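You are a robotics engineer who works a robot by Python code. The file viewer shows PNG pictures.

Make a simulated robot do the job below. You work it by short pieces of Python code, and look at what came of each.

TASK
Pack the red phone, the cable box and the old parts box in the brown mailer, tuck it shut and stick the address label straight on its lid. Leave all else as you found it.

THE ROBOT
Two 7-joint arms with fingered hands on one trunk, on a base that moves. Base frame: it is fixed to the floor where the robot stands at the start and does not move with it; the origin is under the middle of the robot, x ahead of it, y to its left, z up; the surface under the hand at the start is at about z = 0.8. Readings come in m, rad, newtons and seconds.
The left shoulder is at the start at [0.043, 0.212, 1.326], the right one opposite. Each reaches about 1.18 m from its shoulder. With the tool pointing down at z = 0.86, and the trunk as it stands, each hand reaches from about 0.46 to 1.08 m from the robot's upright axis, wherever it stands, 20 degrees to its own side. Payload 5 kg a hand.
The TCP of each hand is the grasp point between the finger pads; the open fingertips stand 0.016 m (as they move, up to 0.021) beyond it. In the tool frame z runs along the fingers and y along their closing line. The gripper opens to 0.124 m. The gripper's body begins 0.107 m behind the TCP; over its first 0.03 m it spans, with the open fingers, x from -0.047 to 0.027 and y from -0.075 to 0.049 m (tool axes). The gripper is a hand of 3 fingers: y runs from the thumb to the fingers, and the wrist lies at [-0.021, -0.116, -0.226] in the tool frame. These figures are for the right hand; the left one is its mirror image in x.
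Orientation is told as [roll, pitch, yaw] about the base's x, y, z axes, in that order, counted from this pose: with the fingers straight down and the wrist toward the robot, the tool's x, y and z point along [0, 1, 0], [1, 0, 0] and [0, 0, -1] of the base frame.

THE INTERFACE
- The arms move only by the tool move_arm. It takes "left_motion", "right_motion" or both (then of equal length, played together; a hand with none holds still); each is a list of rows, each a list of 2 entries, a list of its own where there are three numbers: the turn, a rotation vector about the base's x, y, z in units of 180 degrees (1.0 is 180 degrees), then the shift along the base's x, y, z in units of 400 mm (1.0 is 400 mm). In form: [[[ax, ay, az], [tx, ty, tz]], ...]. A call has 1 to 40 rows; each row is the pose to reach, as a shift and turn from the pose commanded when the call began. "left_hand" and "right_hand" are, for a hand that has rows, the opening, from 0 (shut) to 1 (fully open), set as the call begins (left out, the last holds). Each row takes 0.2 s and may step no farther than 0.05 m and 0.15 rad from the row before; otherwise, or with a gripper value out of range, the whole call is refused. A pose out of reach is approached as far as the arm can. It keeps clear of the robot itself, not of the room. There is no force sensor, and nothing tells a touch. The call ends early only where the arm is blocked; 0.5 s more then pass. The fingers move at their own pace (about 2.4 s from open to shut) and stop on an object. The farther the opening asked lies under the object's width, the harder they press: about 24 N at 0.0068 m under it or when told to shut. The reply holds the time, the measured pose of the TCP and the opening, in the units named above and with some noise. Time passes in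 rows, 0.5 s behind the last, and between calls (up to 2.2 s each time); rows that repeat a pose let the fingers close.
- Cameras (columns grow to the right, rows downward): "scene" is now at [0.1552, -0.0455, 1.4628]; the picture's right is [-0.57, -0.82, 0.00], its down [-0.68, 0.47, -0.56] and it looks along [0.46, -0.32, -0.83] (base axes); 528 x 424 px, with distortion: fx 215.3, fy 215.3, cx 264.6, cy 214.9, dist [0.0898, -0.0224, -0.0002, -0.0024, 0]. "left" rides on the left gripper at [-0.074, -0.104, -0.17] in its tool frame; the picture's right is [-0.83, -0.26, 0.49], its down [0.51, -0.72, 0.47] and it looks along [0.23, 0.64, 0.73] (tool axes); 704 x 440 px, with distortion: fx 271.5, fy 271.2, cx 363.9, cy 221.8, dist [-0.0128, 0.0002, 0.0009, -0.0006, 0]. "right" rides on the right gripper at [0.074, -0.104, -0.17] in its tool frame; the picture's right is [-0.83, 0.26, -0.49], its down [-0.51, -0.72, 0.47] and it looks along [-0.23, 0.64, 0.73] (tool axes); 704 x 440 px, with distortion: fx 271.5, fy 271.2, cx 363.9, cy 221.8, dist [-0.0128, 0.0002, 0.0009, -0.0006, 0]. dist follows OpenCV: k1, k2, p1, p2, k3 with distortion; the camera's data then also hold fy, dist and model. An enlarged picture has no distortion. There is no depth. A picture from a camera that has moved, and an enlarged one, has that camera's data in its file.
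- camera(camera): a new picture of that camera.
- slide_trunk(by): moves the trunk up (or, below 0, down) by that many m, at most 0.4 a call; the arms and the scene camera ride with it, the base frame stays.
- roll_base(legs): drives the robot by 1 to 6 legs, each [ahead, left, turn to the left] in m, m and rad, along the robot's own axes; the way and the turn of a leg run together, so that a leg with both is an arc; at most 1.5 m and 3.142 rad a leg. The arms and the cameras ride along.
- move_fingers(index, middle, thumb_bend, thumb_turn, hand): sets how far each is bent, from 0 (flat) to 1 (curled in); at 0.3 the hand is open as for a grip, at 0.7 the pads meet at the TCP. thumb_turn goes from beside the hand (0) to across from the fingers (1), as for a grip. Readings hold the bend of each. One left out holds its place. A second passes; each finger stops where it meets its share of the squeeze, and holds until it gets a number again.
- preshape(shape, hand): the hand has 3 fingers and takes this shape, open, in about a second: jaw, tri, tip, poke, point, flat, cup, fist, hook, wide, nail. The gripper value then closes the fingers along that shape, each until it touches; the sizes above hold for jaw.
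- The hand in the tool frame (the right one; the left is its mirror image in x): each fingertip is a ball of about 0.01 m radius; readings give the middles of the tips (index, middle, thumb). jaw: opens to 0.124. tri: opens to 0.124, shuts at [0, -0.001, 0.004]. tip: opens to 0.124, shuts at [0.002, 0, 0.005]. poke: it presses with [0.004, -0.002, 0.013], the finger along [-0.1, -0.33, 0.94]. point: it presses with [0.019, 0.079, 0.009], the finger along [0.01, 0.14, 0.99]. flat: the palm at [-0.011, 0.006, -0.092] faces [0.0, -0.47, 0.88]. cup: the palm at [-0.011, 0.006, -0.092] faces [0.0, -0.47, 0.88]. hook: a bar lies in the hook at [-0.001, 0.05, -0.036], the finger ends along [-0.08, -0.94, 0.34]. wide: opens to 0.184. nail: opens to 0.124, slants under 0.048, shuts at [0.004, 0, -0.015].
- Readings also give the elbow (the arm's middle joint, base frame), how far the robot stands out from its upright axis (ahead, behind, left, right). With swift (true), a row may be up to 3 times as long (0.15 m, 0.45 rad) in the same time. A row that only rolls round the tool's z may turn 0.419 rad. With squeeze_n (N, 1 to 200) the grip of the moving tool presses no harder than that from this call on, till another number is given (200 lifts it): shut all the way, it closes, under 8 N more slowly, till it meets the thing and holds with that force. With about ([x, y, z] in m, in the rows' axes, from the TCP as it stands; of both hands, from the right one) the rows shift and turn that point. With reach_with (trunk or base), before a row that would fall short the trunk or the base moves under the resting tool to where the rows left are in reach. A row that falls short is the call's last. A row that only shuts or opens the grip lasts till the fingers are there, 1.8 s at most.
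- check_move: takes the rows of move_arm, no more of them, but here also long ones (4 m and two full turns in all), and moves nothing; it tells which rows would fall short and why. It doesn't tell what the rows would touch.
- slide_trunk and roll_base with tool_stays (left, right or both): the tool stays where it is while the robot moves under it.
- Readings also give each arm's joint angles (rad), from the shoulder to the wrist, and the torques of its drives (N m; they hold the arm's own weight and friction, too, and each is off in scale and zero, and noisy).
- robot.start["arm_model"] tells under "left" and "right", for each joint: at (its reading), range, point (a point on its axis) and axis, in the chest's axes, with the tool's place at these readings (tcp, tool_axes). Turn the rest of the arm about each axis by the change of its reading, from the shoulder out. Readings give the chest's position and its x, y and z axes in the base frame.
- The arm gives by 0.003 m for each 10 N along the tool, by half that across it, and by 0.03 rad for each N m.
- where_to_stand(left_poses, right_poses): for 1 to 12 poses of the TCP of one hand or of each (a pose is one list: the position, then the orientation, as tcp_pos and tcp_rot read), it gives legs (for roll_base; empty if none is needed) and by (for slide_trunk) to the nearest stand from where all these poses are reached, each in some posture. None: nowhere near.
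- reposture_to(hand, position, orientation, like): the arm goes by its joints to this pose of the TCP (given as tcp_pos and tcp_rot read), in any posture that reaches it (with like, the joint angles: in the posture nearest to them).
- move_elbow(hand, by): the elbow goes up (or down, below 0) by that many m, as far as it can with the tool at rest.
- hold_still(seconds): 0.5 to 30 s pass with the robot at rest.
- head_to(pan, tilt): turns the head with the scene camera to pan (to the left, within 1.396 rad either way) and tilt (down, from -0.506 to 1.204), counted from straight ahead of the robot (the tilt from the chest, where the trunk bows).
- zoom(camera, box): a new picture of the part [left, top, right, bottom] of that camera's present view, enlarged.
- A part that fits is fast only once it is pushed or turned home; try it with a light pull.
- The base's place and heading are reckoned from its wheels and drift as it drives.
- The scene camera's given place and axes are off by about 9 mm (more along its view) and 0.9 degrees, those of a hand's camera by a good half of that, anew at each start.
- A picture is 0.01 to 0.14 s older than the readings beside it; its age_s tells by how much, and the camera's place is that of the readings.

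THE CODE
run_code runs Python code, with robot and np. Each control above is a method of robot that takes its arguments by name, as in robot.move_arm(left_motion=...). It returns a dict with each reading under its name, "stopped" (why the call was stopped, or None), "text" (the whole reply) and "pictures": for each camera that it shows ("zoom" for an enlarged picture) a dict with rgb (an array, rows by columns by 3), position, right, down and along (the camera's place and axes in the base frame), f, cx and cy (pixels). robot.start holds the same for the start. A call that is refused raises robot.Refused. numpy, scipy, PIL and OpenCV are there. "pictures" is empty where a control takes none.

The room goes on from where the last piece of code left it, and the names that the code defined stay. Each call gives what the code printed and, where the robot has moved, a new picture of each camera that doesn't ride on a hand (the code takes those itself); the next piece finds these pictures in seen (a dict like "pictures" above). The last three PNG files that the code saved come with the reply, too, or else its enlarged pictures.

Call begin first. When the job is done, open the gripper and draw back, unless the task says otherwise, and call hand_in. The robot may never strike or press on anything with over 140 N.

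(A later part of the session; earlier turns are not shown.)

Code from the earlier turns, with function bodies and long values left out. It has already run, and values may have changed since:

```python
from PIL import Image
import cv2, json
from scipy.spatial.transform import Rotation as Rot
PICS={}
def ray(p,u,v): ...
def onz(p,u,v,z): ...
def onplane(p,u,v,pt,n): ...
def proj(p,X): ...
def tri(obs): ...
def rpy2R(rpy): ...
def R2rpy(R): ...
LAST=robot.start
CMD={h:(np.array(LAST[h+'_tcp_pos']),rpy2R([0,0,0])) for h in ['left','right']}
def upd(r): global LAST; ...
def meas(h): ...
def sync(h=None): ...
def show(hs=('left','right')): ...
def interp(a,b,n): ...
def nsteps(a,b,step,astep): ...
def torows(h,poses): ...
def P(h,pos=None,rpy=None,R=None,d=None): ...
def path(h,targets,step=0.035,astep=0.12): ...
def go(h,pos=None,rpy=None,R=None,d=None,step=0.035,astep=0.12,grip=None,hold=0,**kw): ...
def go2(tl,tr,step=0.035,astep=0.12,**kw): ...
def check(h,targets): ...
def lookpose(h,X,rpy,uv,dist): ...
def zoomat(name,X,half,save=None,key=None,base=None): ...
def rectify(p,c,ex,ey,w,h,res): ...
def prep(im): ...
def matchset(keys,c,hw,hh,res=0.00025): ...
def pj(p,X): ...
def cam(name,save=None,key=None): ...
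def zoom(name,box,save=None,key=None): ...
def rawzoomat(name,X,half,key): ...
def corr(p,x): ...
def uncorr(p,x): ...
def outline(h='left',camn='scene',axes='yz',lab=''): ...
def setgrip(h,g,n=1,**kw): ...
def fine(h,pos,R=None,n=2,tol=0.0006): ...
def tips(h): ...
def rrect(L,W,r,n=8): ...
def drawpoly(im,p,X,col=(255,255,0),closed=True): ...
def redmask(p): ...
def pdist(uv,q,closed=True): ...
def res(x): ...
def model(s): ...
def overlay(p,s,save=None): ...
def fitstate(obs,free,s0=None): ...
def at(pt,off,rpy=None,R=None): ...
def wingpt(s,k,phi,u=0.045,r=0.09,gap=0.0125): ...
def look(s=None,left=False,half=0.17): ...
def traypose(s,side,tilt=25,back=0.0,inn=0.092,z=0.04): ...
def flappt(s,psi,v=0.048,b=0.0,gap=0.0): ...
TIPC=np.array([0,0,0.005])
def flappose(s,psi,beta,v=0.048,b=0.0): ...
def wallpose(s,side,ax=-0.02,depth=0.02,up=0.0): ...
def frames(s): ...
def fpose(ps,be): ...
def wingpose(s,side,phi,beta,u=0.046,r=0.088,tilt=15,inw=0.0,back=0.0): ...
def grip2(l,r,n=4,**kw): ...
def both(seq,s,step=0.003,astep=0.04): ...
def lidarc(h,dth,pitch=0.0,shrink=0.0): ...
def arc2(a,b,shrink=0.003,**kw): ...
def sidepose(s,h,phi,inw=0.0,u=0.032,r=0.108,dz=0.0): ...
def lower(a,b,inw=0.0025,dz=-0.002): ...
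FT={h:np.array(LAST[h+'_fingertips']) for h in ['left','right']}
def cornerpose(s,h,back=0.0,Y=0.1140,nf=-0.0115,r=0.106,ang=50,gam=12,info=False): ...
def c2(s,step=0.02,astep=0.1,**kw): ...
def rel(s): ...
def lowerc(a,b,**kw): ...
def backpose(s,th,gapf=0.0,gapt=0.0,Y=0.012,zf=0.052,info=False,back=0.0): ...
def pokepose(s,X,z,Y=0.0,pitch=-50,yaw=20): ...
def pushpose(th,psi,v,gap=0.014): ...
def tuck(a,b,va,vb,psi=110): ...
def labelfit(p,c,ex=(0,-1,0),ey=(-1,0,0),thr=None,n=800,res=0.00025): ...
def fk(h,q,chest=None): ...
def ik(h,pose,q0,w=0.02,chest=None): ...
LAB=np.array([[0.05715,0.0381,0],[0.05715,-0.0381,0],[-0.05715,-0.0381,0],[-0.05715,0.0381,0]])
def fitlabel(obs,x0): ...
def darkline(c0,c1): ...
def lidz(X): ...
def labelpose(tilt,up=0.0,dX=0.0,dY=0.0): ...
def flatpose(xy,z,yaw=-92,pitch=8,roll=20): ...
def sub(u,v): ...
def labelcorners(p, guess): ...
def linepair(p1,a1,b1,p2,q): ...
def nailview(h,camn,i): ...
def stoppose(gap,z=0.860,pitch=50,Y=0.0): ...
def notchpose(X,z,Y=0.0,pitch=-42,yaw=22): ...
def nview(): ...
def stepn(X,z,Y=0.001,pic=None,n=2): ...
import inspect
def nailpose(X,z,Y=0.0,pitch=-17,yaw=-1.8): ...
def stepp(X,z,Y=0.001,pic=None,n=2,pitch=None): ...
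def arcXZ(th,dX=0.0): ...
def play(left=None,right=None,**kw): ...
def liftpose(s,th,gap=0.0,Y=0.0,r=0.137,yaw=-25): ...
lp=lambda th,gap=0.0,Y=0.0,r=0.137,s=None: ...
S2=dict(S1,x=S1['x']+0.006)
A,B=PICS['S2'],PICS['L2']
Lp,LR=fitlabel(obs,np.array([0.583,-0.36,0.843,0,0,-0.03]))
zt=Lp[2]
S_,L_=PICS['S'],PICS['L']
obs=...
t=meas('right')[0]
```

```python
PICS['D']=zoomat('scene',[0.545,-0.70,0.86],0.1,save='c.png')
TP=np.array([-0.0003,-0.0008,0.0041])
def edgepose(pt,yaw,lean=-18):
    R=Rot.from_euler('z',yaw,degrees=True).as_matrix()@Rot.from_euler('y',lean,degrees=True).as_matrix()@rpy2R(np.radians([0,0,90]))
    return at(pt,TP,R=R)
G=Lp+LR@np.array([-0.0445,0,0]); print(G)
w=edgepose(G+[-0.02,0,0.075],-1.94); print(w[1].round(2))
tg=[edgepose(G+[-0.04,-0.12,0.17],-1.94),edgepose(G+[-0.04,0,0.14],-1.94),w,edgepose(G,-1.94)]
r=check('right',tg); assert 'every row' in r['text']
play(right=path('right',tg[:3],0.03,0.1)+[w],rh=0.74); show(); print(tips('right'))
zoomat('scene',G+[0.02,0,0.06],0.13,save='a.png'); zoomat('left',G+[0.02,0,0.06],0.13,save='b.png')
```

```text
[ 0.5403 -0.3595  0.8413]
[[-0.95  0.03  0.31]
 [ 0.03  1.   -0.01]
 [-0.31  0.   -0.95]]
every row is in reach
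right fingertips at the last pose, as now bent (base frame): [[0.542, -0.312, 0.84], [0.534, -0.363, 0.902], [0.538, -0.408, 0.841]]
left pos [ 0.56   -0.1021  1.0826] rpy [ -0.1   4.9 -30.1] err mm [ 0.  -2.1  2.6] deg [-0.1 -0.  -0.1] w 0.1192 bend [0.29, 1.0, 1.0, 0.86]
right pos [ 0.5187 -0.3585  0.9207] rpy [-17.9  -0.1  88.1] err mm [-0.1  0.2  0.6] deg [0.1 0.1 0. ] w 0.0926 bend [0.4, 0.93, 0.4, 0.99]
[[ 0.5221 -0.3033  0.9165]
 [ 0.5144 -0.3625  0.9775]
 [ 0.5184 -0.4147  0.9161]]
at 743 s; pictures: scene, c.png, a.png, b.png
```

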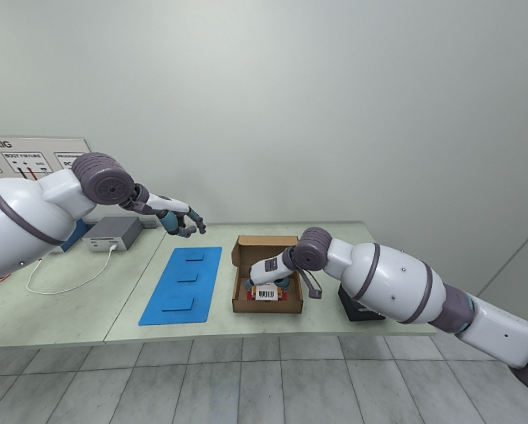

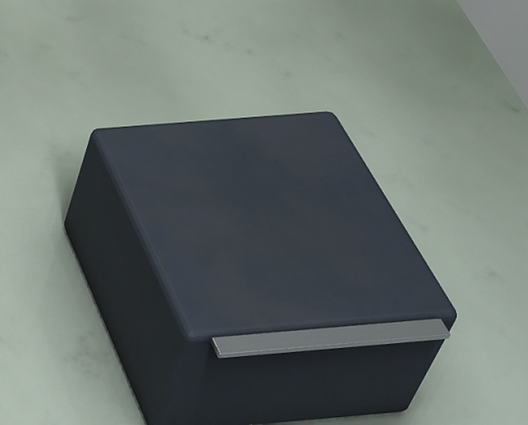

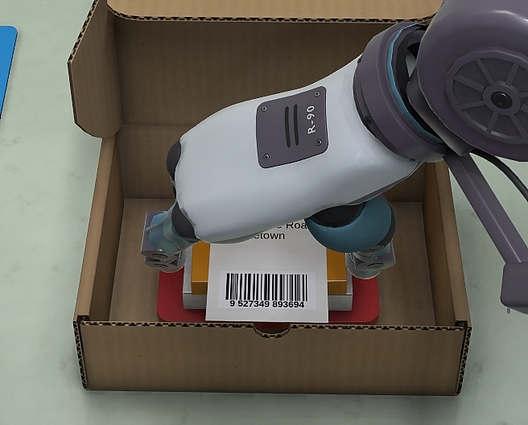

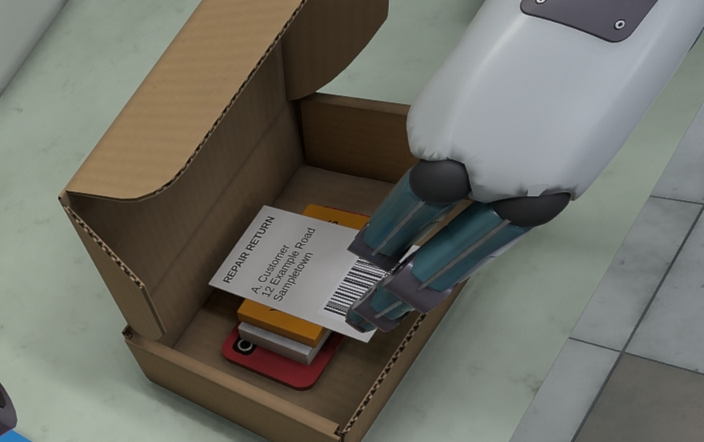

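```python
w=edgepose(G,-1.94)
play(right=path('right',[edgepose(G+[-0.006,0,0.025],-1.94),w],0.008,0.1)+[w]*2)
def avgtips(h,n=4):
    T=[]
    for i in range(n): upd(robot.hold_still(seconds=0.5)); T.append(tips(h))
    return np.mean(T,0)
T=avgtips('right'); print(T.round(4),G); show()
PICS['gR']=zoomat('right',G+[0.01,0,0.0],0.07,save='a.png'); PICS['gL']=zoomat('left',G+[0.01,0,0.0],0.06,save='b.png'); PICS['gS']=zoomat('scene',G+[0.01,0,0.0],0.07,save='c.png')
```

```text
[[ 0.5419 -0.3039  0.8425]
 [ 0.5342 -0.3631  0.9035]
 [ 0.5382 -0.4153  0.8421]] [ 0.5403 -0.3595  0.8413]
left pos [ 0.5603 -0.102   1.0823] rpy [ -0.1   4.9 -30.1] err mm [ 0.3 -2.   2.3] deg [-0.1 -0.  -0.1] w 0.1192 bend [0.29, 1.0, 1.0, 0.86]
right pos [ 0.5385 -0.3591  0.8467] rpy [-17.9  -0.1  88.1] err mm [-0.3 -0.4  1.6] deg [0.1 0.1 0. ] w 0.0926 bend [0.4, 0.93, 0.4, 0.99]
at 748 s; pictures: scene, a.png, b.png, c.png
```

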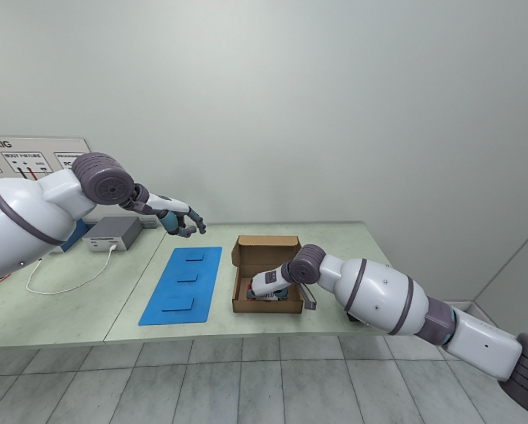

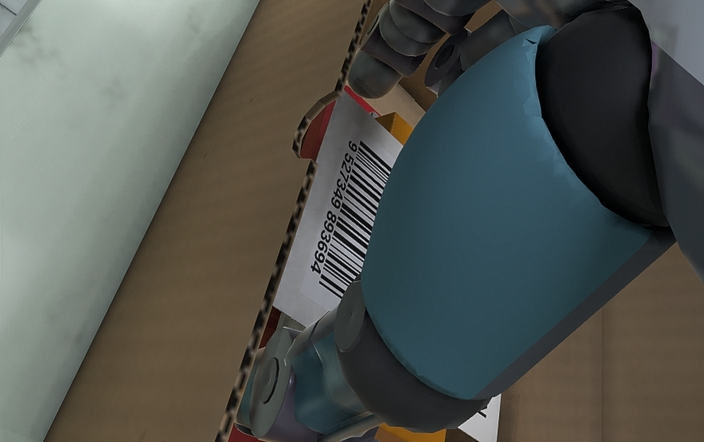

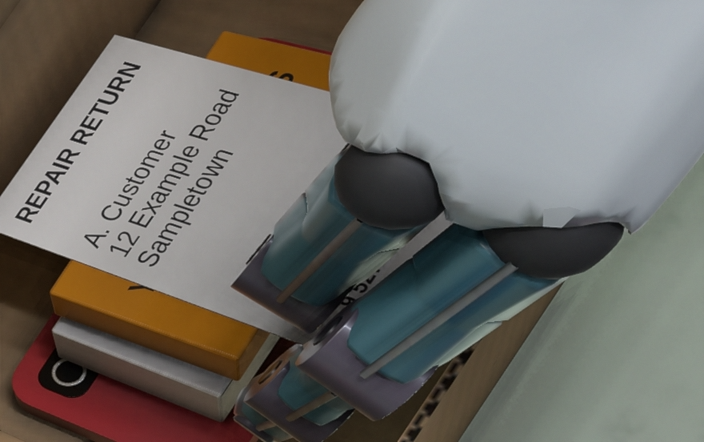

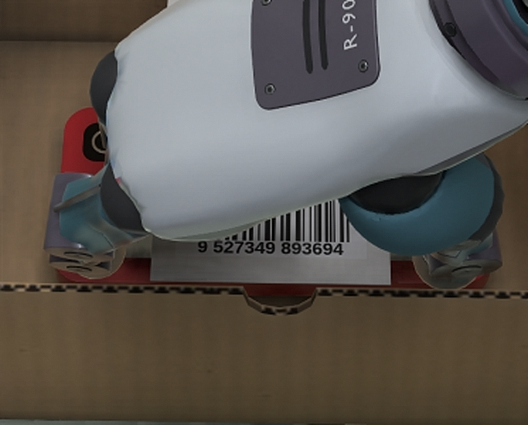

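```python
go('right',d=[0,-0.0003,-0.0008],hold=1)
setgrip('right',0.66,n=3,squeeze_n=6); print(LAST['right_gripper_width'])
setgrip('right',0.45,n=10,squeeze_n=6); print(LAST['right_gripper_width'],LAST['right_fingertips']); 
T=avgtips('right',2); print(T.round(4),LAST['right_gripper_width'])
zoomat('left',G+[0.03,0,0.0],0.07,save='a.png')
play(right=[P('right',d=[0,0,z]) for z in (0.001,0.002,0.003,0.004,0.004)]); show()
zoomat('left',G+[0.03,0,0.0],0.07,save='b.png'); zoomat('scene',G+[0.01,0,0.0],0.07,save='c.png')
```

```text
0.0834
0.0559 [[0.0002, 0.0358, 0.0049], [-0.0129, -0.0043, -0.0589], [0.0009, -0.0411, 0.0039]]
[[ 0.5403 -0.3246  0.8401]
 [ 0.5318 -0.3627  0.9057]
 [ 0.5368 -0.4005  0.841 ]] 0.0523
left pos [ 0.5603 -0.102   1.0824] rpy [ -0.1   4.9 -30.1] err mm [ 0.3 -2.   2.4] deg [-0.1 -0.  -0.1] w 0.1192 bend [0.29, 1.0, 1.0, 0.86]
right pos [ 0.5385 -0.3587  0.8479] rpy [-17.9  -0.1  88.1] err mm [-0.3  0.3 -0.4] deg [0.1 0.1 0. ] w 0.0555 bend [0.53, 0.94, 0.51, 1.0]
at 755 s; pictures: scene, a.png, b.png, c.png
```

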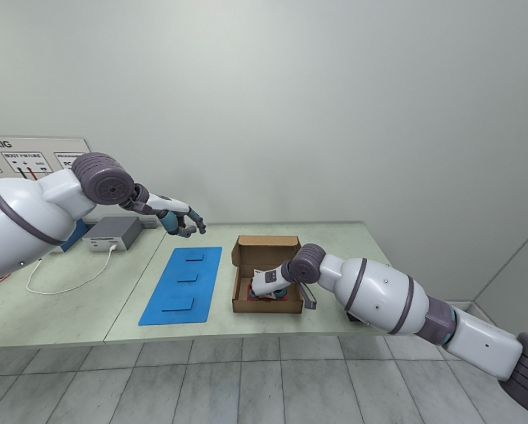

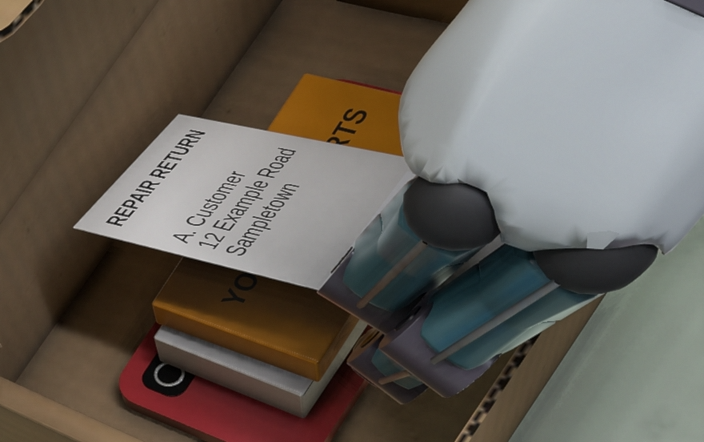

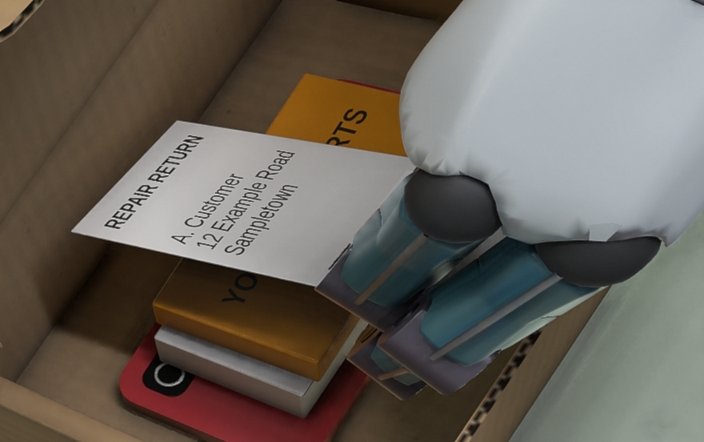

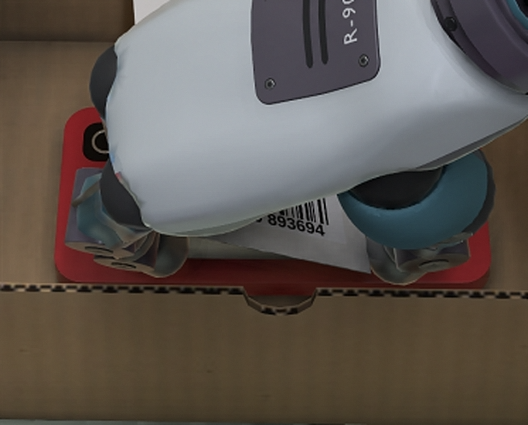

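```python
PICS['gR']=zoomat('right',G+[0.02,0,0.015],0.09,save='a.png'); PICS['gL']=zoomat('left',G+[0.04,0,0.015],0.08,save='b.png'); PICS['gS']=zoomat('scene',G+[0.04,0,0.015],0.09,save='c.png'); print(tips('right'))
```

```text
[[ 0.5415 -0.3237  0.843 ]
 [ 0.5334 -0.3639  0.9067]
 [ 0.5375 -0.3998  0.8439]]
at 755 s; pictures: a.png, b.png, c.png
```

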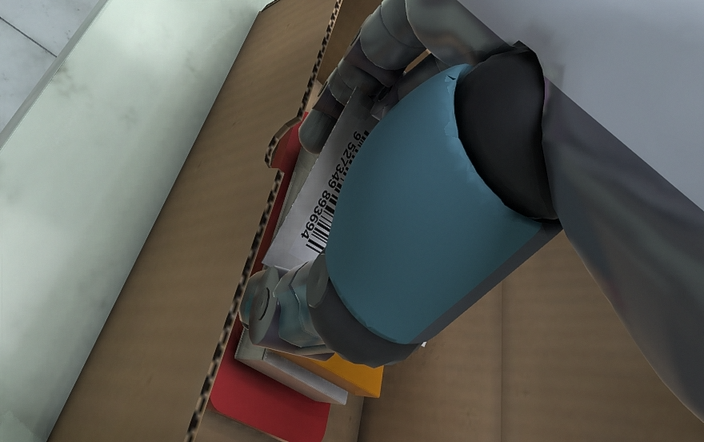

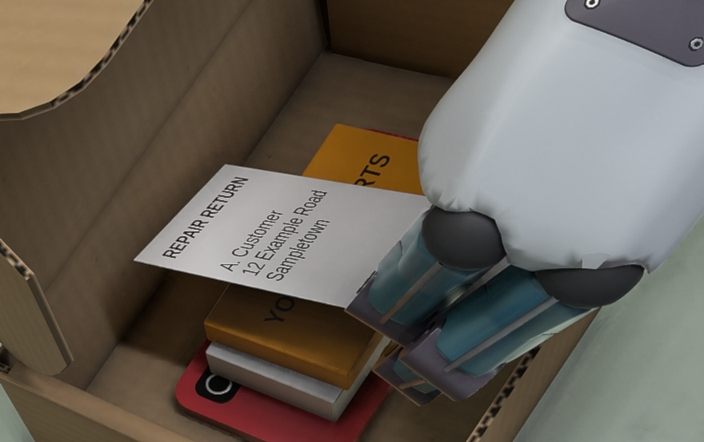

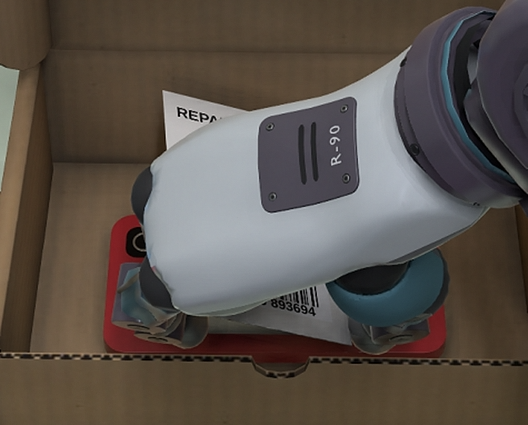

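```python
obs=[(PICS['gL'],0,134,260),(PICS['gL'],1,225,165),(PICS['gS'],0,163,90),(PICS['gR'],2,262,265),(PICS['gR'],3,356,88),(PICS['gS'],2,353,348)]
Lp2,LR2=fitlabel(obs,np.array([0.585,-0.35,0.855,0.3,0,0.1]))
print((LAB@LR2.T+Lp2).round(4))
```

```text
label [ 0.5833 -0.3523  0.8585] [25.03  3.12  5.24] rms mm 0.73
[[ 0.6379 -0.3127  0.8715]
 [ 0.6424 -0.3816  0.8393]
 [ 0.5288 -0.392   0.8456]
 [ 0.5242 -0.3231  0.8778]]
at 755 s; pictures: none, as the robot has not moved
```

```python
for g in (0.42,0.39):
    setgrip('right',g,n=6,squeeze_n=6)
    W=[];F=[]
    for i in range(3): upd(robot.hold_still(seconds=0.5)); W.append(LAST['right_gripper_width']); F.append(LAST['right_fingertips'])
    print(g,g*0.124,W,np.round(np.mean(F,0),4).tolist(),LAST['right_bend'])
    p=zoomat('left',G+[0.04,0,0.015],0.08,save='a.png' if g>0.4 else 'b.png')
zoomat('right',G+[0.02,0,0.015],0.09,save='c.png')
```

```text
0.42 0.052079999999999994 [0.0505, 0.0505, 0.0505] [[0.0002, 0.0336, 0.006], [-0.0122, -0.0043, -0.0583], [-0.0009, -0.0397, 0.004]] [0.53, 0.94, 0.51, 1.0]
0.39 0.04836 [0.0497, 0.048, 0.0484] [[0.0009, 0.0314, 0.0048], [-0.0125, -0.004, -0.0658], [0.0001, -0.0382, 0.0036]] [0.54, 0.98, 0.53, 1.0]
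at 762 s; pictures: scene, a.png, b.png, c.png
```

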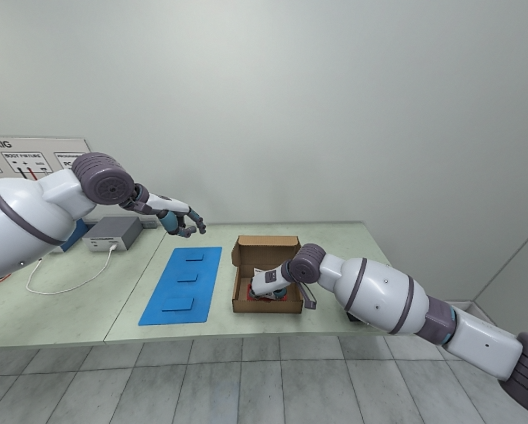

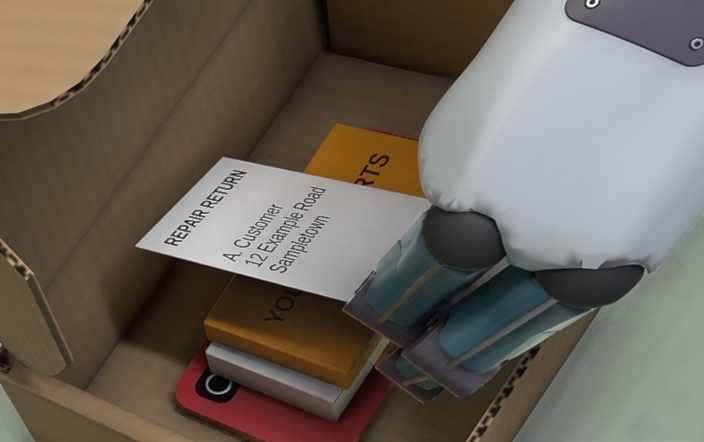

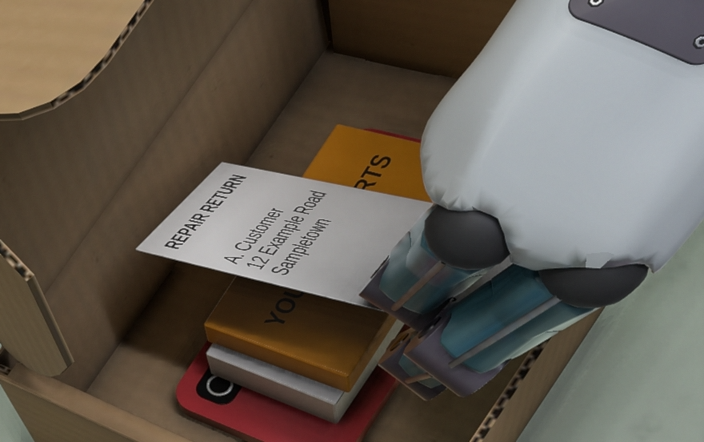

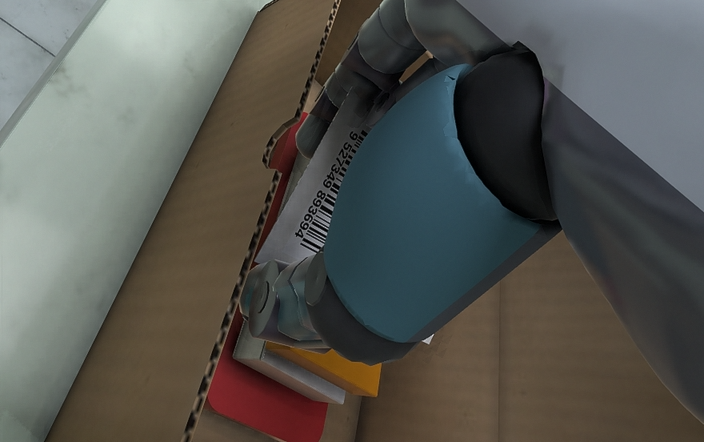

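```python
b0=zoomat('left',G+[0.04,0,0.015],0.08)
play(right=[P('right',d=[0,0,z]) for z in np.arange(0.0015,0.0121,0.0015)]+[P('right',d=[0,0,0.012])]); show()
PICS['gR']=zoomat('right',G+[0.02,0,0.025],0.09,save='a.png'); PICS['gL']=zoomat('left',G+[0.04,0,0.015],0.08,save='b.png'); PICS['gS']=zoomat('scene',G+[0.04,0,0.015],0.09,save='c.png'); print(tips('right'))
```

```text
left pos [ 0.5603 -0.102   1.0824] rpy [ -0.1   4.9 -30.1] err mm [ 0.3 -2.   2.4] deg [-0.1 -0.  -0.1] w 0.1192 bend [0.29, 1.0, 1.0, 0.86]
right pos [ 0.5385 -0.3589  0.8609] rpy [-18.1   0.1  87.9] err mm [-0.3  0.1  0.6] deg [-0.1 -0.1 -0.1] w 0.0491 bend [0.54, 0.94, 0.53, 1.0]
[[ 0.5413 -0.3257  0.8563]
 [ 0.5318 -0.3625  0.922 ]
 [ 0.5392 -0.3939  0.8587]]
at 764 s; pictures: scene, a.png, b.png, c.png
```

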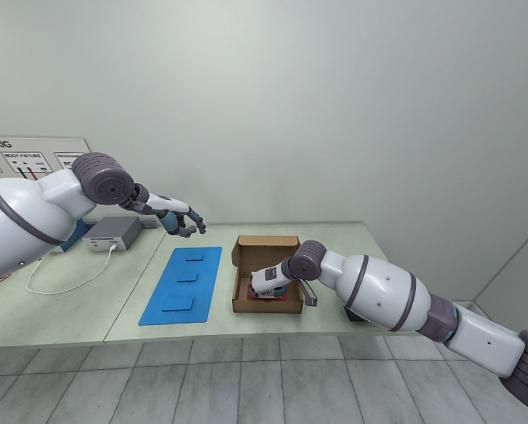

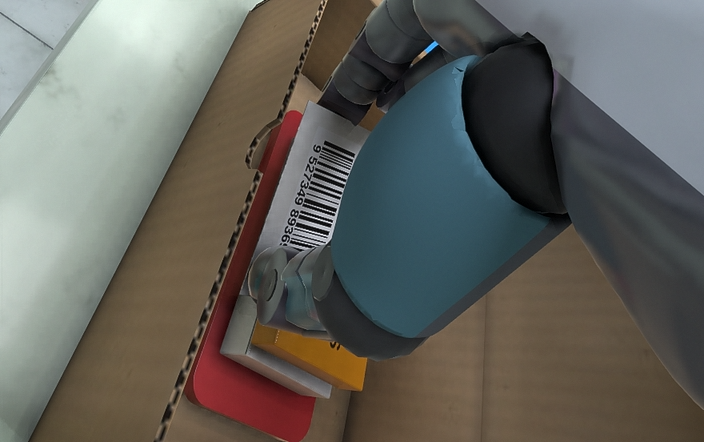

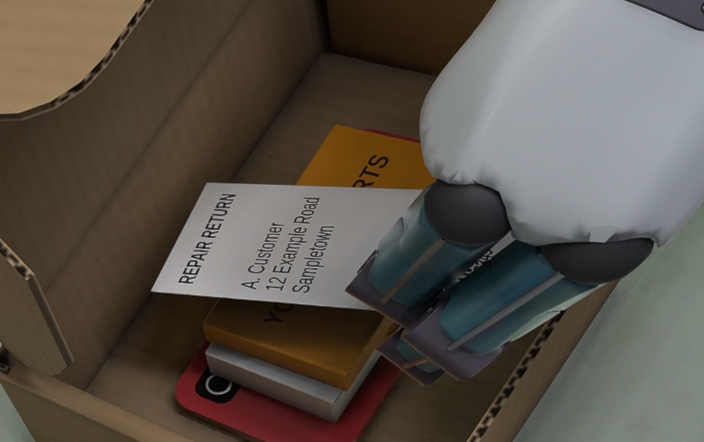

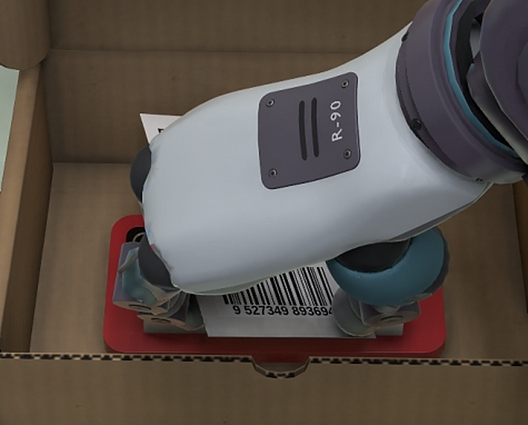

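```python
obs=[(PICS['gL'],0,152,291),(PICS['gL'],1,206,183),(PICS['gS'],0,140,113),(PICS['gR'],3,309,101),(PICS['gS'],2,404,337),(PICS['gS'],3,208,337),(PICS['gR'],2,240,293)]
Lp2,LR2=fitlabel(obs,np.array([0.585,-0.35,0.855,0.3,0,0.1]))
print((LAB@LR2.T+Lp2).round(4))
T=avgtips('right',3); print(T.round(4), ((T-Lp2)@LR2).round(4))
```

```text
label [ 0.5774 -0.3533  0.8601] [22.28  1.34 16.99] rms mm 2.92
[[ 0.6221 -0.3028  0.8732]
 [ 0.642  -0.3704  0.8443]
 [ 0.5328 -0.4038  0.847 ]
 [ 0.5128 -0.3362  0.8758]]
[[ 0.5402 -0.3269  0.8558]
 [ 0.5319 -0.3632  0.9219]
 [ 0.5377 -0.3921  0.8579]] [[-0.0278  0.0315 -0.0182]
 [-0.0479  0.0266  0.0548]
 [-0.0493 -0.0248  0.0066]]
at 766 s; pictures: scene
```

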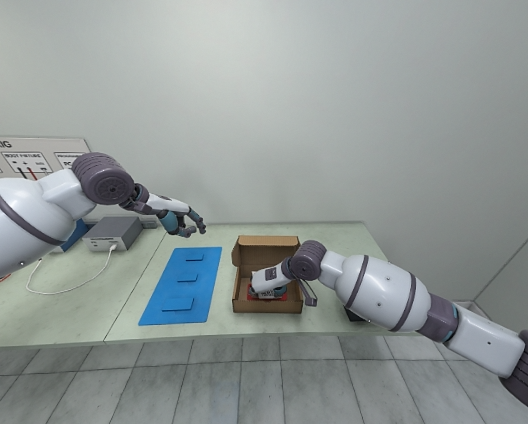

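```python
tg=[P('left',pos=[0.53,-0.12,0.98],rpy=[0,-15,-15]),P('left',pos=[0.43,-0.17,0.90],rpy=[0,-25,-10]),P('left',pos=[0.40,-0.235,0.88],rpy=[0,-28,0])]
r=check('left',tg); assert 'every row' in r['text']
play(left=path('left',tg,0.03,0.1)+[tg[-1]]); show()
PICS['gL2']=zoomat('left',G+[0.03,0.005,0.02],0.075,save='a.png'); print(PICS['gL2']['position'])
```

```text
every row is in reach
left fingertips at the last pose, as now bent (base frame): [[0.468, -0.253, 0.918], [0.359, -0.22, 0.939], [0.418, -0.257, 0.927]]
left pos [ 0.4004 -0.2357  0.8822] rpy [ -0.1 -28.    0.3] err mm [ 0.4 -0.7  2.2] deg [-0.1  0.   0.3] w 0.1192 bend [0.28, 1.0, 1.0, 0.86]
right pos [ 0.5384 -0.3586  0.8604] rpy [-18.1   0.1  87.9] err mm [-0.4  0.4  0.1] deg [-0.1 -0.1 -0.1] w 0.0498 bend [0.54, 0.93, 0.53, 1.0]
[ 0.2224 -0.3087  0.9878]
at 769 s; pictures: scene, a.png
```

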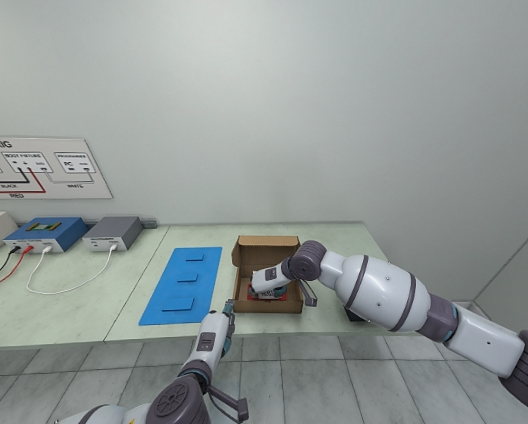

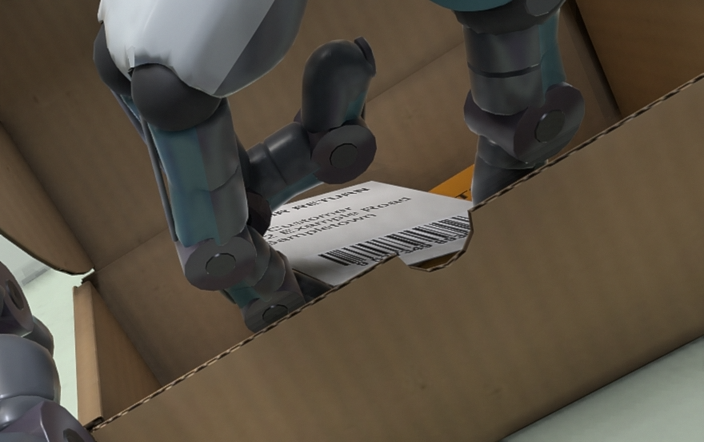

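```python
def upright(p,X,half=0.07,W=700,H=500):
    X=np.array(X,float); a=X-p['position']; d=np.linalg.norm(a); a/=d; r=np.cross(a,[0,0,1]); r/=np.linalg.norm(r); dn=np.cross(a,r); f=H/2/(half/d)
    u,v=np.meshgrid(np.arange(W),np.arange(H)); D=a+((u-W/2)/f)[...,None]*r+((v-H/2)/f)[...,None]*dn
    uv=proj(p,(p['position']+D.reshape(-1,3))).reshape(H,W,2).astype(np.float32)
    q=dict(p); q.update(rgb=cv2.remap(p['rgb'],uv[...,0],uv[...,1],cv2.INTER_CUBIC),right=r,down=dn,along=a,f=f,fy=f,cx=W/2,cy=H/2); return q
def uview(name,X,half=0.06,save=None,key=None,gain=1.0):
    q=upright(zoomat(name,X,half*1.45),X,half)
    if save: Image.fromarray(np.clip(q['rgb']*gain,0,255).astype(np.uint8)).save(save)
    if key: PICS[key]=q
    return q
tg=[P('left',pos=[0.425,-0.255,0.925],rpy=[0,-18,0])]
r=check('left',tg); assert 'every row' in r['text']
play(left=path('left',tg,0.03,0.1)+[tg[-1]]); show()
q=uview('left',[0.55,-0.355,0.87],0.055,'a.png','uL',gain=1.4); print(q['position'],{k:v for k,v in q.items() if k not in('rgb',)}.keys())
```

```text
every row is in reach
left fingertips at the last pose, as now bent (base frame): [[0.499, -0.273, 0.95], [0.395, -0.24, 0.99], [0.451, -0.277, 0.968]]
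left pos [ 0.4261 -0.2537  0.9285] rpy [ -0.2 -18.    0.1] err mm [1.1 1.3 3.5] deg [-0.2  0.   0. ] w 0.1192 bend [0.28, 1.0, 1.0, 0.86]
right pos [ 0.5388 -0.36    0.8614] rpy [-18.1   0.1  87.9] err mm [ 0.  -1.   1.1] deg [-0.1 -0.1 -0.1] w 0.0494 bend [0.54, 0.93, 0.53, 1.0]
[ 0.2693 -0.3271  1.0644] dict_keys(['position', 'right', 'down', 'along', 'f', 'cx', 'cy', 'age_s', 'fy'])
at 770 s; pictures: scene, a.png
```

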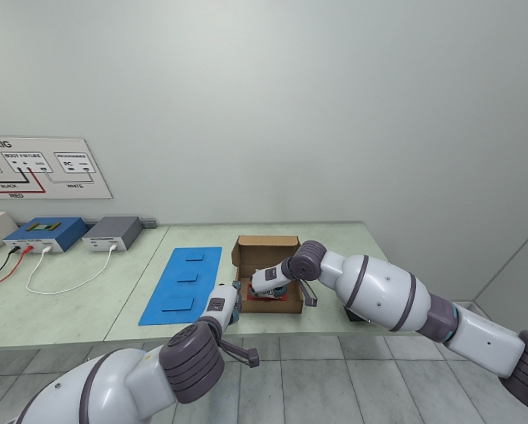

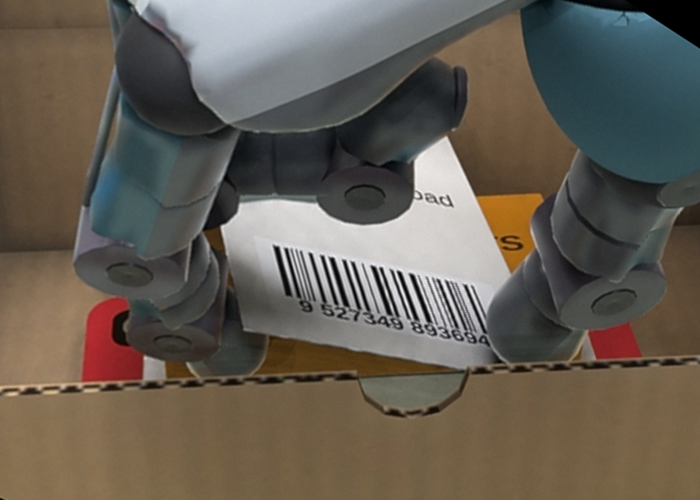

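```python
obs=[(PICS['gL'],0,152,291),(PICS['gL'],1,206,183),(PICS['gS'],0,140,113),(PICS['gR'],3,309,101),(PICS['gS'],2,404,337),(PICS['gR'],2,240,293),(PICS['uL'],3,244,331),(PICS['uL'],1,447,138)]
Lp2,LR2=fitlabel(obs,np.array([0.585,-0.35,0.855,0.3,0,0.1]))
print((LAB@LR2.T+Lp2).round(4))
print(T.round(4), ((T-Lp2)@LR2).round(4))
```

```text
label [ 0.5804 -0.3557  0.8561] [17.65  4.31 12.76] rms mm 5.0
[[ 0.6289 -0.3075  0.8634]
 [ 0.6432 -0.3787  0.8403]
 [ 0.532  -0.4039  0.8489]
 [ 0.5177 -0.3327  0.872 ]]
[[ 0.5402 -0.3269  0.8558]
 [ 0.5319 -0.3632  0.9219]
 [ 0.5377 -0.3921  0.8579]] [[-0.0328  0.0343 -0.0139]
 [-0.0538  0.022   0.058 ]
 [-0.0497 -0.0254  0.006 ]]
at 770 s; pictures: none, as the robot has not moved
```

```python
PICS['gR']=zoomat('right',G+[0.02,0,0.025],0.09,save='a.png'); uview('left',[0.57,-0.355,0.86],0.06,'b.png','uL',gain=1.4); PICS['gS']=zoomat('scene',G+[0.04,0,0.015],0.08,save='c.png')
```

```text
at 770 s; pictures: a.png, b.png, c.png
```

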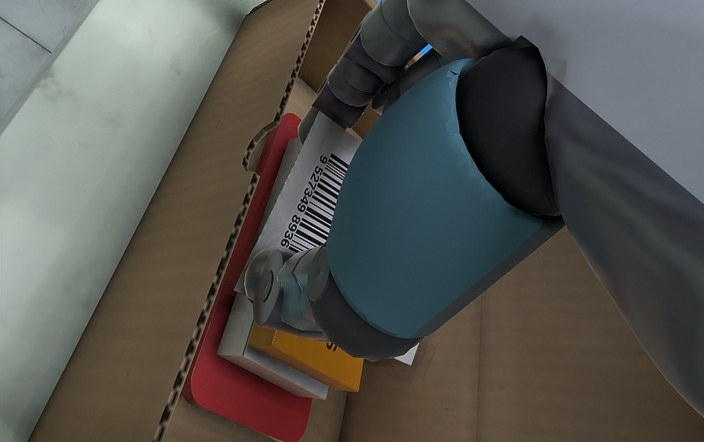

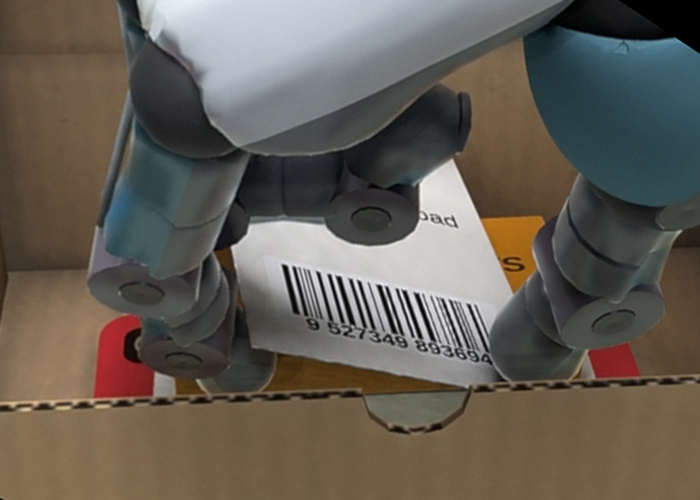

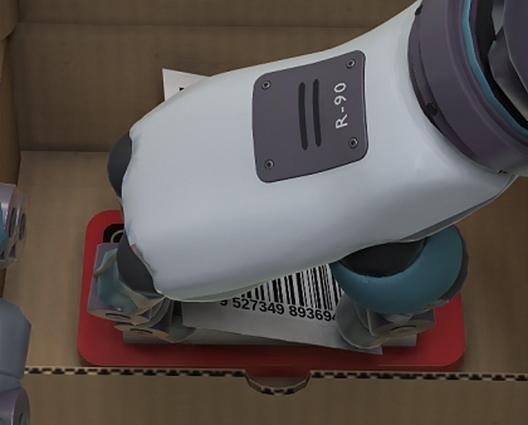

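```python
obs=[(PICS['gS'],0,162,68),(PICS['gR'],3,319,111),(PICS['gS'],2,383,355),(PICS['gS'],3,183,326),(PICS['gR'],2,234,290),(PICS['gR'],1,412,364),(PICS['uL'],3,252,346),(PICS['uL'],1,453,158)]
Lp2,LR2=fitlabel(obs,np.array([0.585,-0.35,0.855,0.3,0,0.1]))
print((LAB@LR2.T+Lp2).round(4))
print(T.round(4), ((T-Lp2)@LR2).round(4))
```

```text
label [ 0.5847 -0.3597  0.8567] [21.07 -0.76  5.29] rms mm 1.35
[[ 0.6382 -0.319   0.8712]
 [ 0.6451 -0.3898  0.8438]
 [ 0.5313 -0.4003  0.8423]
 [ 0.5244 -0.3296  0.8696]]
[[ 0.5402 -0.3269  0.8558]
 [ 0.5319 -0.3632  0.9219]
 [ 0.5377 -0.3921  0.8579]] [[-0.0414  0.0341 -0.0135]
 [-0.0521  0.025   0.061 ]
 [-0.0498 -0.0254  0.0118]]
at 770 s; pictures: none, as the robot has not moved
```

```python
I0=np.array([0.5402,-0.3269,0.8558]); Ay,Az=-0.3985,0.8420
def phi_of(I):
    dy,dz=I[1]-Ay,I[2]-Az; L=np.hypot(dy,dz); return np.degrees(np.arctan2(dz,dy)+np.arcsin(0.012/L)),np.sqrt(L*L-0.012**2)
R0=CMD['right'][1].copy(); p0,Rm=meas('right'); off0=np.array([0.0005,0.031,0.005]); I0c=CMD['right'][0]+R0@off0; print(I0c-I0,phi_of(I0))
I=I0.copy(); D=0.067; rho=0; g=0.39; plan=[]
for k in range(7):
    ph,s=phi_of(I); I=I+0.002*np.array([0,-np.sin(np.radians(ph)),np.cos(np.radians(ph))])+[0.0012,0,0]
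    Dn=D-0.006
    for r_ in np.arange(rho,46,0.5):
        In=I+0.003*np.array([0,-np.cos(np.radians(r_)),np.sin(np.radians(r_))]); ph,s=phi_of(In)
        if Dn*np.sin(np.radians(ph+r_))-0.0235>0.004 or ph+r_>=90: break
    rho=max(r_,rho+3); 
    R=Rot.from_euler('z',4*(k+1)/7,degrees=True).as_matrix()@Rot.from_euler('x',-rho,degrees=True).as_matrix()@R0
    off=np.array([0.0005,0.031-0.003*k,0.005]); pose=(I+(I0c-I0)-R@off,R)
    I=I+0.003*np.array([0,-np.cos(np.radians(rho)),np.sin(np.radians(rho))]); D=Dn; g-=0.006/0.124; ph,s=phi_of(I)
    plan.append((pose,g)); print(k,'rho',rho,'phi',round(ph,1),'s',round(s,4),'D',round(D,3),'gap',round(D*np.sin(np.radians(ph+rho))-0.0235,4),I.round(4),round(g,3),'tooly',R[:,1].round(2))
check('right',[p for p,g in plan]+[(plan[-1][0][0]+[-0.03,0,0.08],plan[-1][0][1])])
print('wrist',(plan[-1][0][0]+plan[-1][0][1]@[-0.021,-0.116,-0.226]).round(3),'cam',(plan[-1][0][0]+plan[-1][0][1]@[0.074,-0.104,-0.17]).round(3))
```

```text
[ 0.0007 -0.0011 -0.0004] (np.float64(20.381464427749414), np.float64(0.07192357054540605))
0 rho 4.0 phi 23.1 s 0.0687 D 0.061 gap 0.0043 [ 0.5414 -0.3306  0.8579] 0.342 tooly [ 0.02  1.   -0.07]
1 rho 7.0 phi 26.1 s 0.0656 D 0.055 gap 0.0066 [ 0.5426 -0.3344  0.8601] 0.293 tooly [ 0.01  0.99 -0.12]
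2 rho 10.0 phi 29.6 s 0.0625 D 0.049 gap 0.0077 [ 0.5438 -0.3382  0.8624] 0.245 tooly [ 0.    0.98 -0.17]
3 rho 13.0 phi 33.4 s 0.0597 D 0.043 gap 0.0076 [ 0.545  -0.3421  0.8648] 0.196 tooly [-0.01  0.97 -0.22]
4 rho 16.0 phi 37.7 s 0.057 D 0.037 gap 0.0063 [ 0.5462 -0.3461  0.8673] 0.148 tooly [-0.01  0.96 -0.28]
5 rho 20.5 phi 42.4 s 0.0546 D 0.031 gap 0.0041 [ 0.5474 -0.3501  0.87  ] 0.1 tooly [-0.02  0.94 -0.35]
6 rho 42.5 phi 47.7 s 0.0534 D 0.025 gap 0.0015 [ 0.5486 -0.3537  0.8735] 0.051 tooly [-0.02  0.74 -0.68]
every row is in reach
right fingertips at the last pose, as now bent (base frame): [[0.518, -0.337, 0.937], [0.51, -0.324, 1.01], [0.52, -0.386, 0.984]]
wrist [ 0.49  -0.297  1.124] cam [ 0.421 -0.348  1.053]
at 770 s; pictures: scene
```

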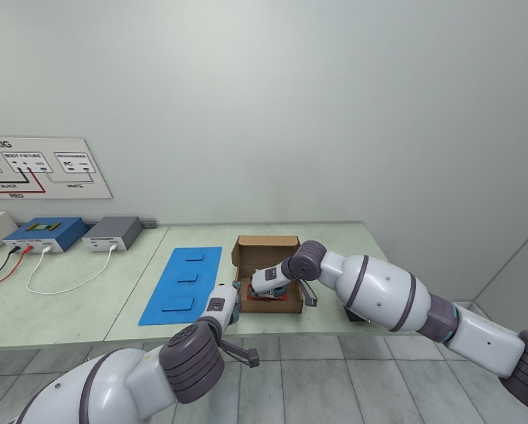

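```python
I=I0.copy(); D=0.067; g=0.39; plan=[]
for k,rho in enumerate([4,7,11,15,21,29,40]):
    ph,s=phi_of(I); I=I+0.002*np.array([0,-np.sin(np.radians(ph)),np.cos(np.radians(ph))])+[0.0012,0,0]
    R=Rot.from_euler('z',4*(k+1)/7,degrees=True).as_matrix()@Rot.from_euler('x',-rho,degrees=True).as_matrix()@R0
    off=np.array([0.0005,0.031-0.003*k,0.005]); pose=(I+(I0c-I0)-R@off,R)
    I=I+0.003*np.array([0,-np.cos(np.radians(rho)),np.sin(np.radians(rho))]); D-=0.006; g-=0.006/0.124; plan.append((pose,g))
tg=[P('left',pos=[0.43,-0.18,0.915],rpy=[0,-20,-5])]
r=check('left',tg); assert 'every row' in r['text']
play(left=path('left',tg,0.02,0.1)+[tg[-1]])
def dostep(k,pic):
    pose,g=plan[k]; play(right=path('right',[pose],0.004,0.05)); setgrip('right',g,n=2,squeeze_n=6)
    print(k,LAST['right_gripper_width'],round(g*0.124,4),tips('right')[[0,2]].round(4).tolist())
    a=uview('left',[0.56,-0.36,0.865],0.055); b=zoomat('right',[0.555,-0.36,0.865],0.07)
    pic.append(np.clip(np.hstack([cv2.resize(a['rgb'],(448,320)),cv2.resize(b['rgb'],(512,320))])*1.4,0,255).astype(np.uint8))
pic=[]
for k in range(3): dostep(k,pic)
Image.fromarray(np.vstack(pic)).save('a.png')
```

```text
every row is in reach
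left fingertips at the last pose, as now bent (base frame): [[0.454, -0.105, 0.929], [0.375, -0.182, 0.963], [0.433, -0.143, 0.956]]
0 0.0436 0.0424 [[0.5132, -0.3578, 0.8503], [0.5731, -0.3589, 0.8703]]
1 0.0373 0.0364 [[0.5162, -0.3609, 0.8551], [0.5686, -0.3616, 0.8749]]
2 0.0318 0.0304 [[0.5227, -0.3631, 0.8593], [0.5686, -0.36, 0.8769]]
at 779 s; pictures: scene, a.png
```

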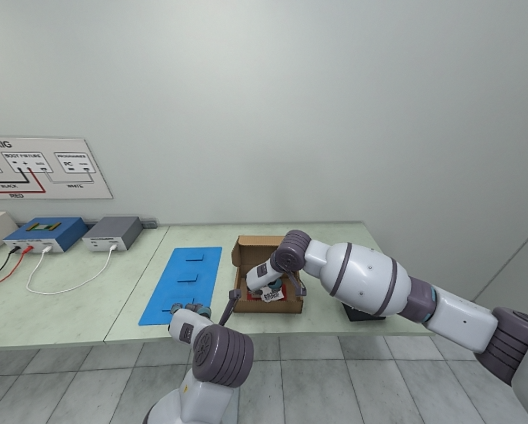

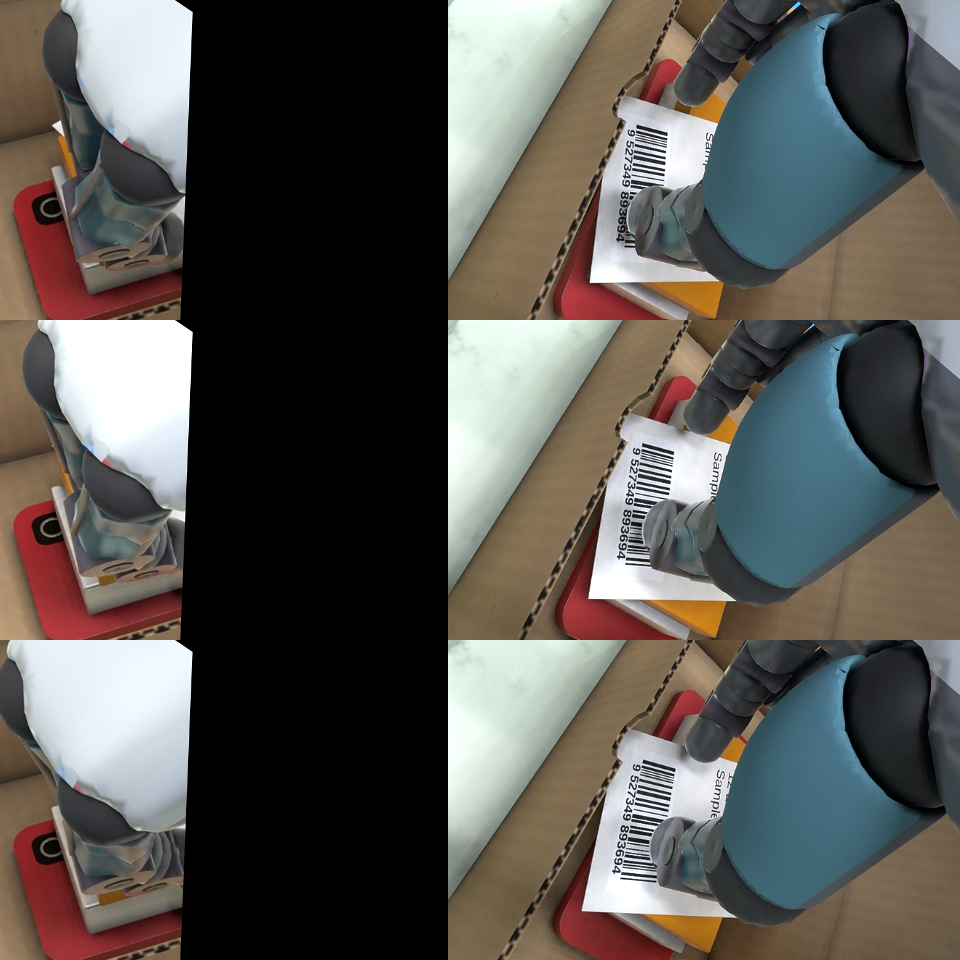

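```python
R0=np.array([[0,1,0],[1,0,0],[0,0,-1.0]]).T
show(); print(tips('left').round(3),tips('right').round(4),LAST['left_elbow'],LAST['left_joint angles'])
cam('left',save='c.png'); PICS['gR']=zoomat('right',[0.56,-0.37,0.85],0.1,save='a.png'); PICS['gS']=zoomat('scene',[0.57,-0.37,0.85],0.1,save='b.png')
```

```text
left pos [ 0.4309 -0.1795  0.9165] rpy [-38.   -0.6  83.1] err mm [0.9 0.5 1.5] deg [-0.   0.  -0.1] w 0.1192 bend [0.28, 1.0, 1.0, 0.86]
right pos [ 0.5435 -0.3606  0.8718] rpy [-18.3  11.1  89.7] err mm [ 0.2 -0.7  0.7] deg [-0.1  0.1 -0.1] w 0.0318 bend [0.6, 0.93, 0.59, 1.0]
[[ 0.455 -0.106  0.929]
 [ 0.375 -0.183  0.963]
 [ 0.434 -0.143  0.956]] [[ 0.5427 -0.3384  0.8618]
 [ 0.5377 -0.3538  0.9302]
 [ 0.544  -0.3861  0.8738]] [-0.0478, -0.0638, 0.8504] [0.26, 0.188, -0.504, 2.344, -0.75, -1.827, 1.873]
at 779 s; pictures: c.png, a.png, b.png
```

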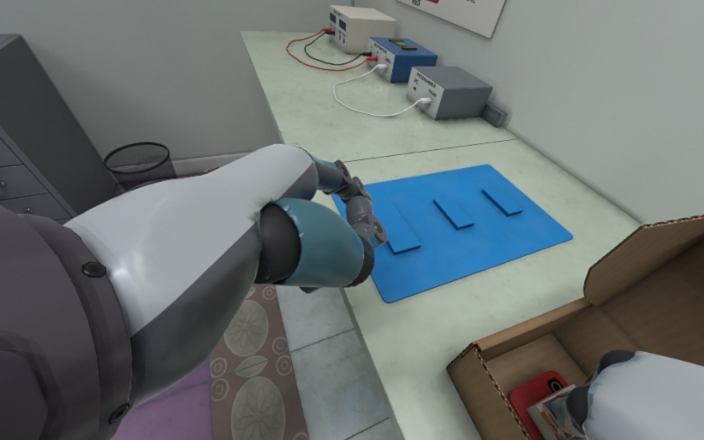

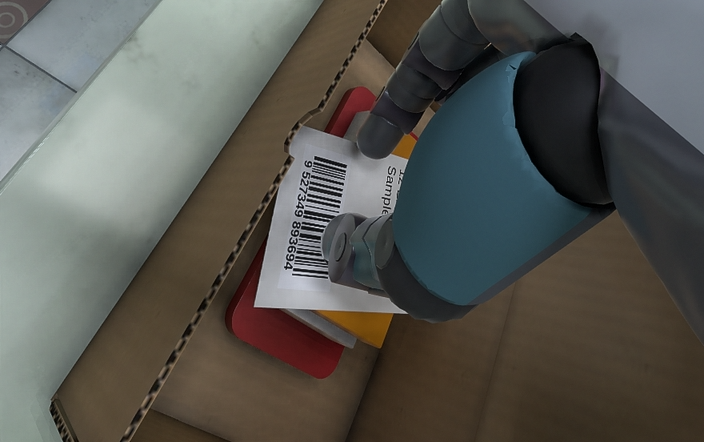

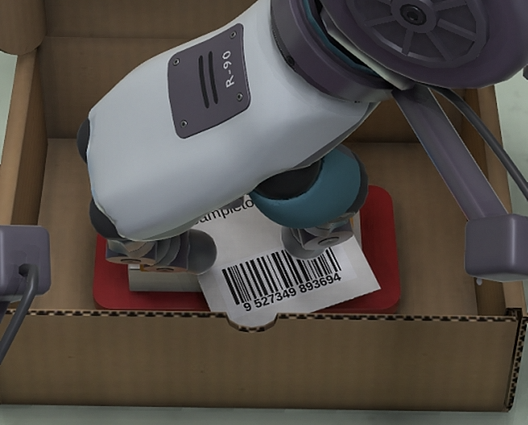

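```python
go('right',d=[-0.005,-0.005,0.03],step=0.01)
tg=[edgepose(G+[-0.03,-0.03,0.11],-1.94),edgepose(G+[-0.02,-0.22,0.17],-1.94)]
r=check('right',tg); assert 'every row' in r['text']
play(right=path('right',tg,0.03,0.1))
tg=[P('left',pos=[0.43,-0.18,0.915],rpy=[0,-20,-5]),P('left',pos=[0.53,-0.12,1.0],rpy=[0,-5,-25])]
r=check('left',tg); assert 'every row' in r['text']
play(left=path('left',tg,0.03,0.1)+[tg[-1]]); show()
PICS['S2']=zoomat('scene',[0.58,-0.363,0.843],0.08,save='a.png'); PICS['L2']=zoomat('left',[0.58,-0.363,0.843],0.09,save='b.png')
```

```text
every row is in reach
right fingertips at the last pose, as now bent (base frame): [[0.519, -0.554, 1.01], [0.514, -0.584, 1.072], [0.519, -0.605, 1.012]]
every row is in reach
left fingertips at the last pose, as now bent (base frame): [[0.592, -0.169, 1.008], [0.523, -0.1, 1.07], [0.551, -0.154, 1.037]]
left pos [ 0.5286 -0.1198  1.0009] rpy [ -0.2  -5.  -25.1] err mm [-1.4  0.2  0.9] deg [-0.2  0.1 -0.1] w 0.1192 bend [0.28, 1.0, 1.0, 0.86]
right pos [ 0.5167 -0.5768  1.0152] rpy [-18.    0.1  87.8] err mm [-2.1  1.9  0.1] deg [-0.1 -0.  -0.2] w 0.032 bend [0.6, 0.93, 0.59, 1.0]
at 788 s; pictures: scene, a.png, b.png
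```

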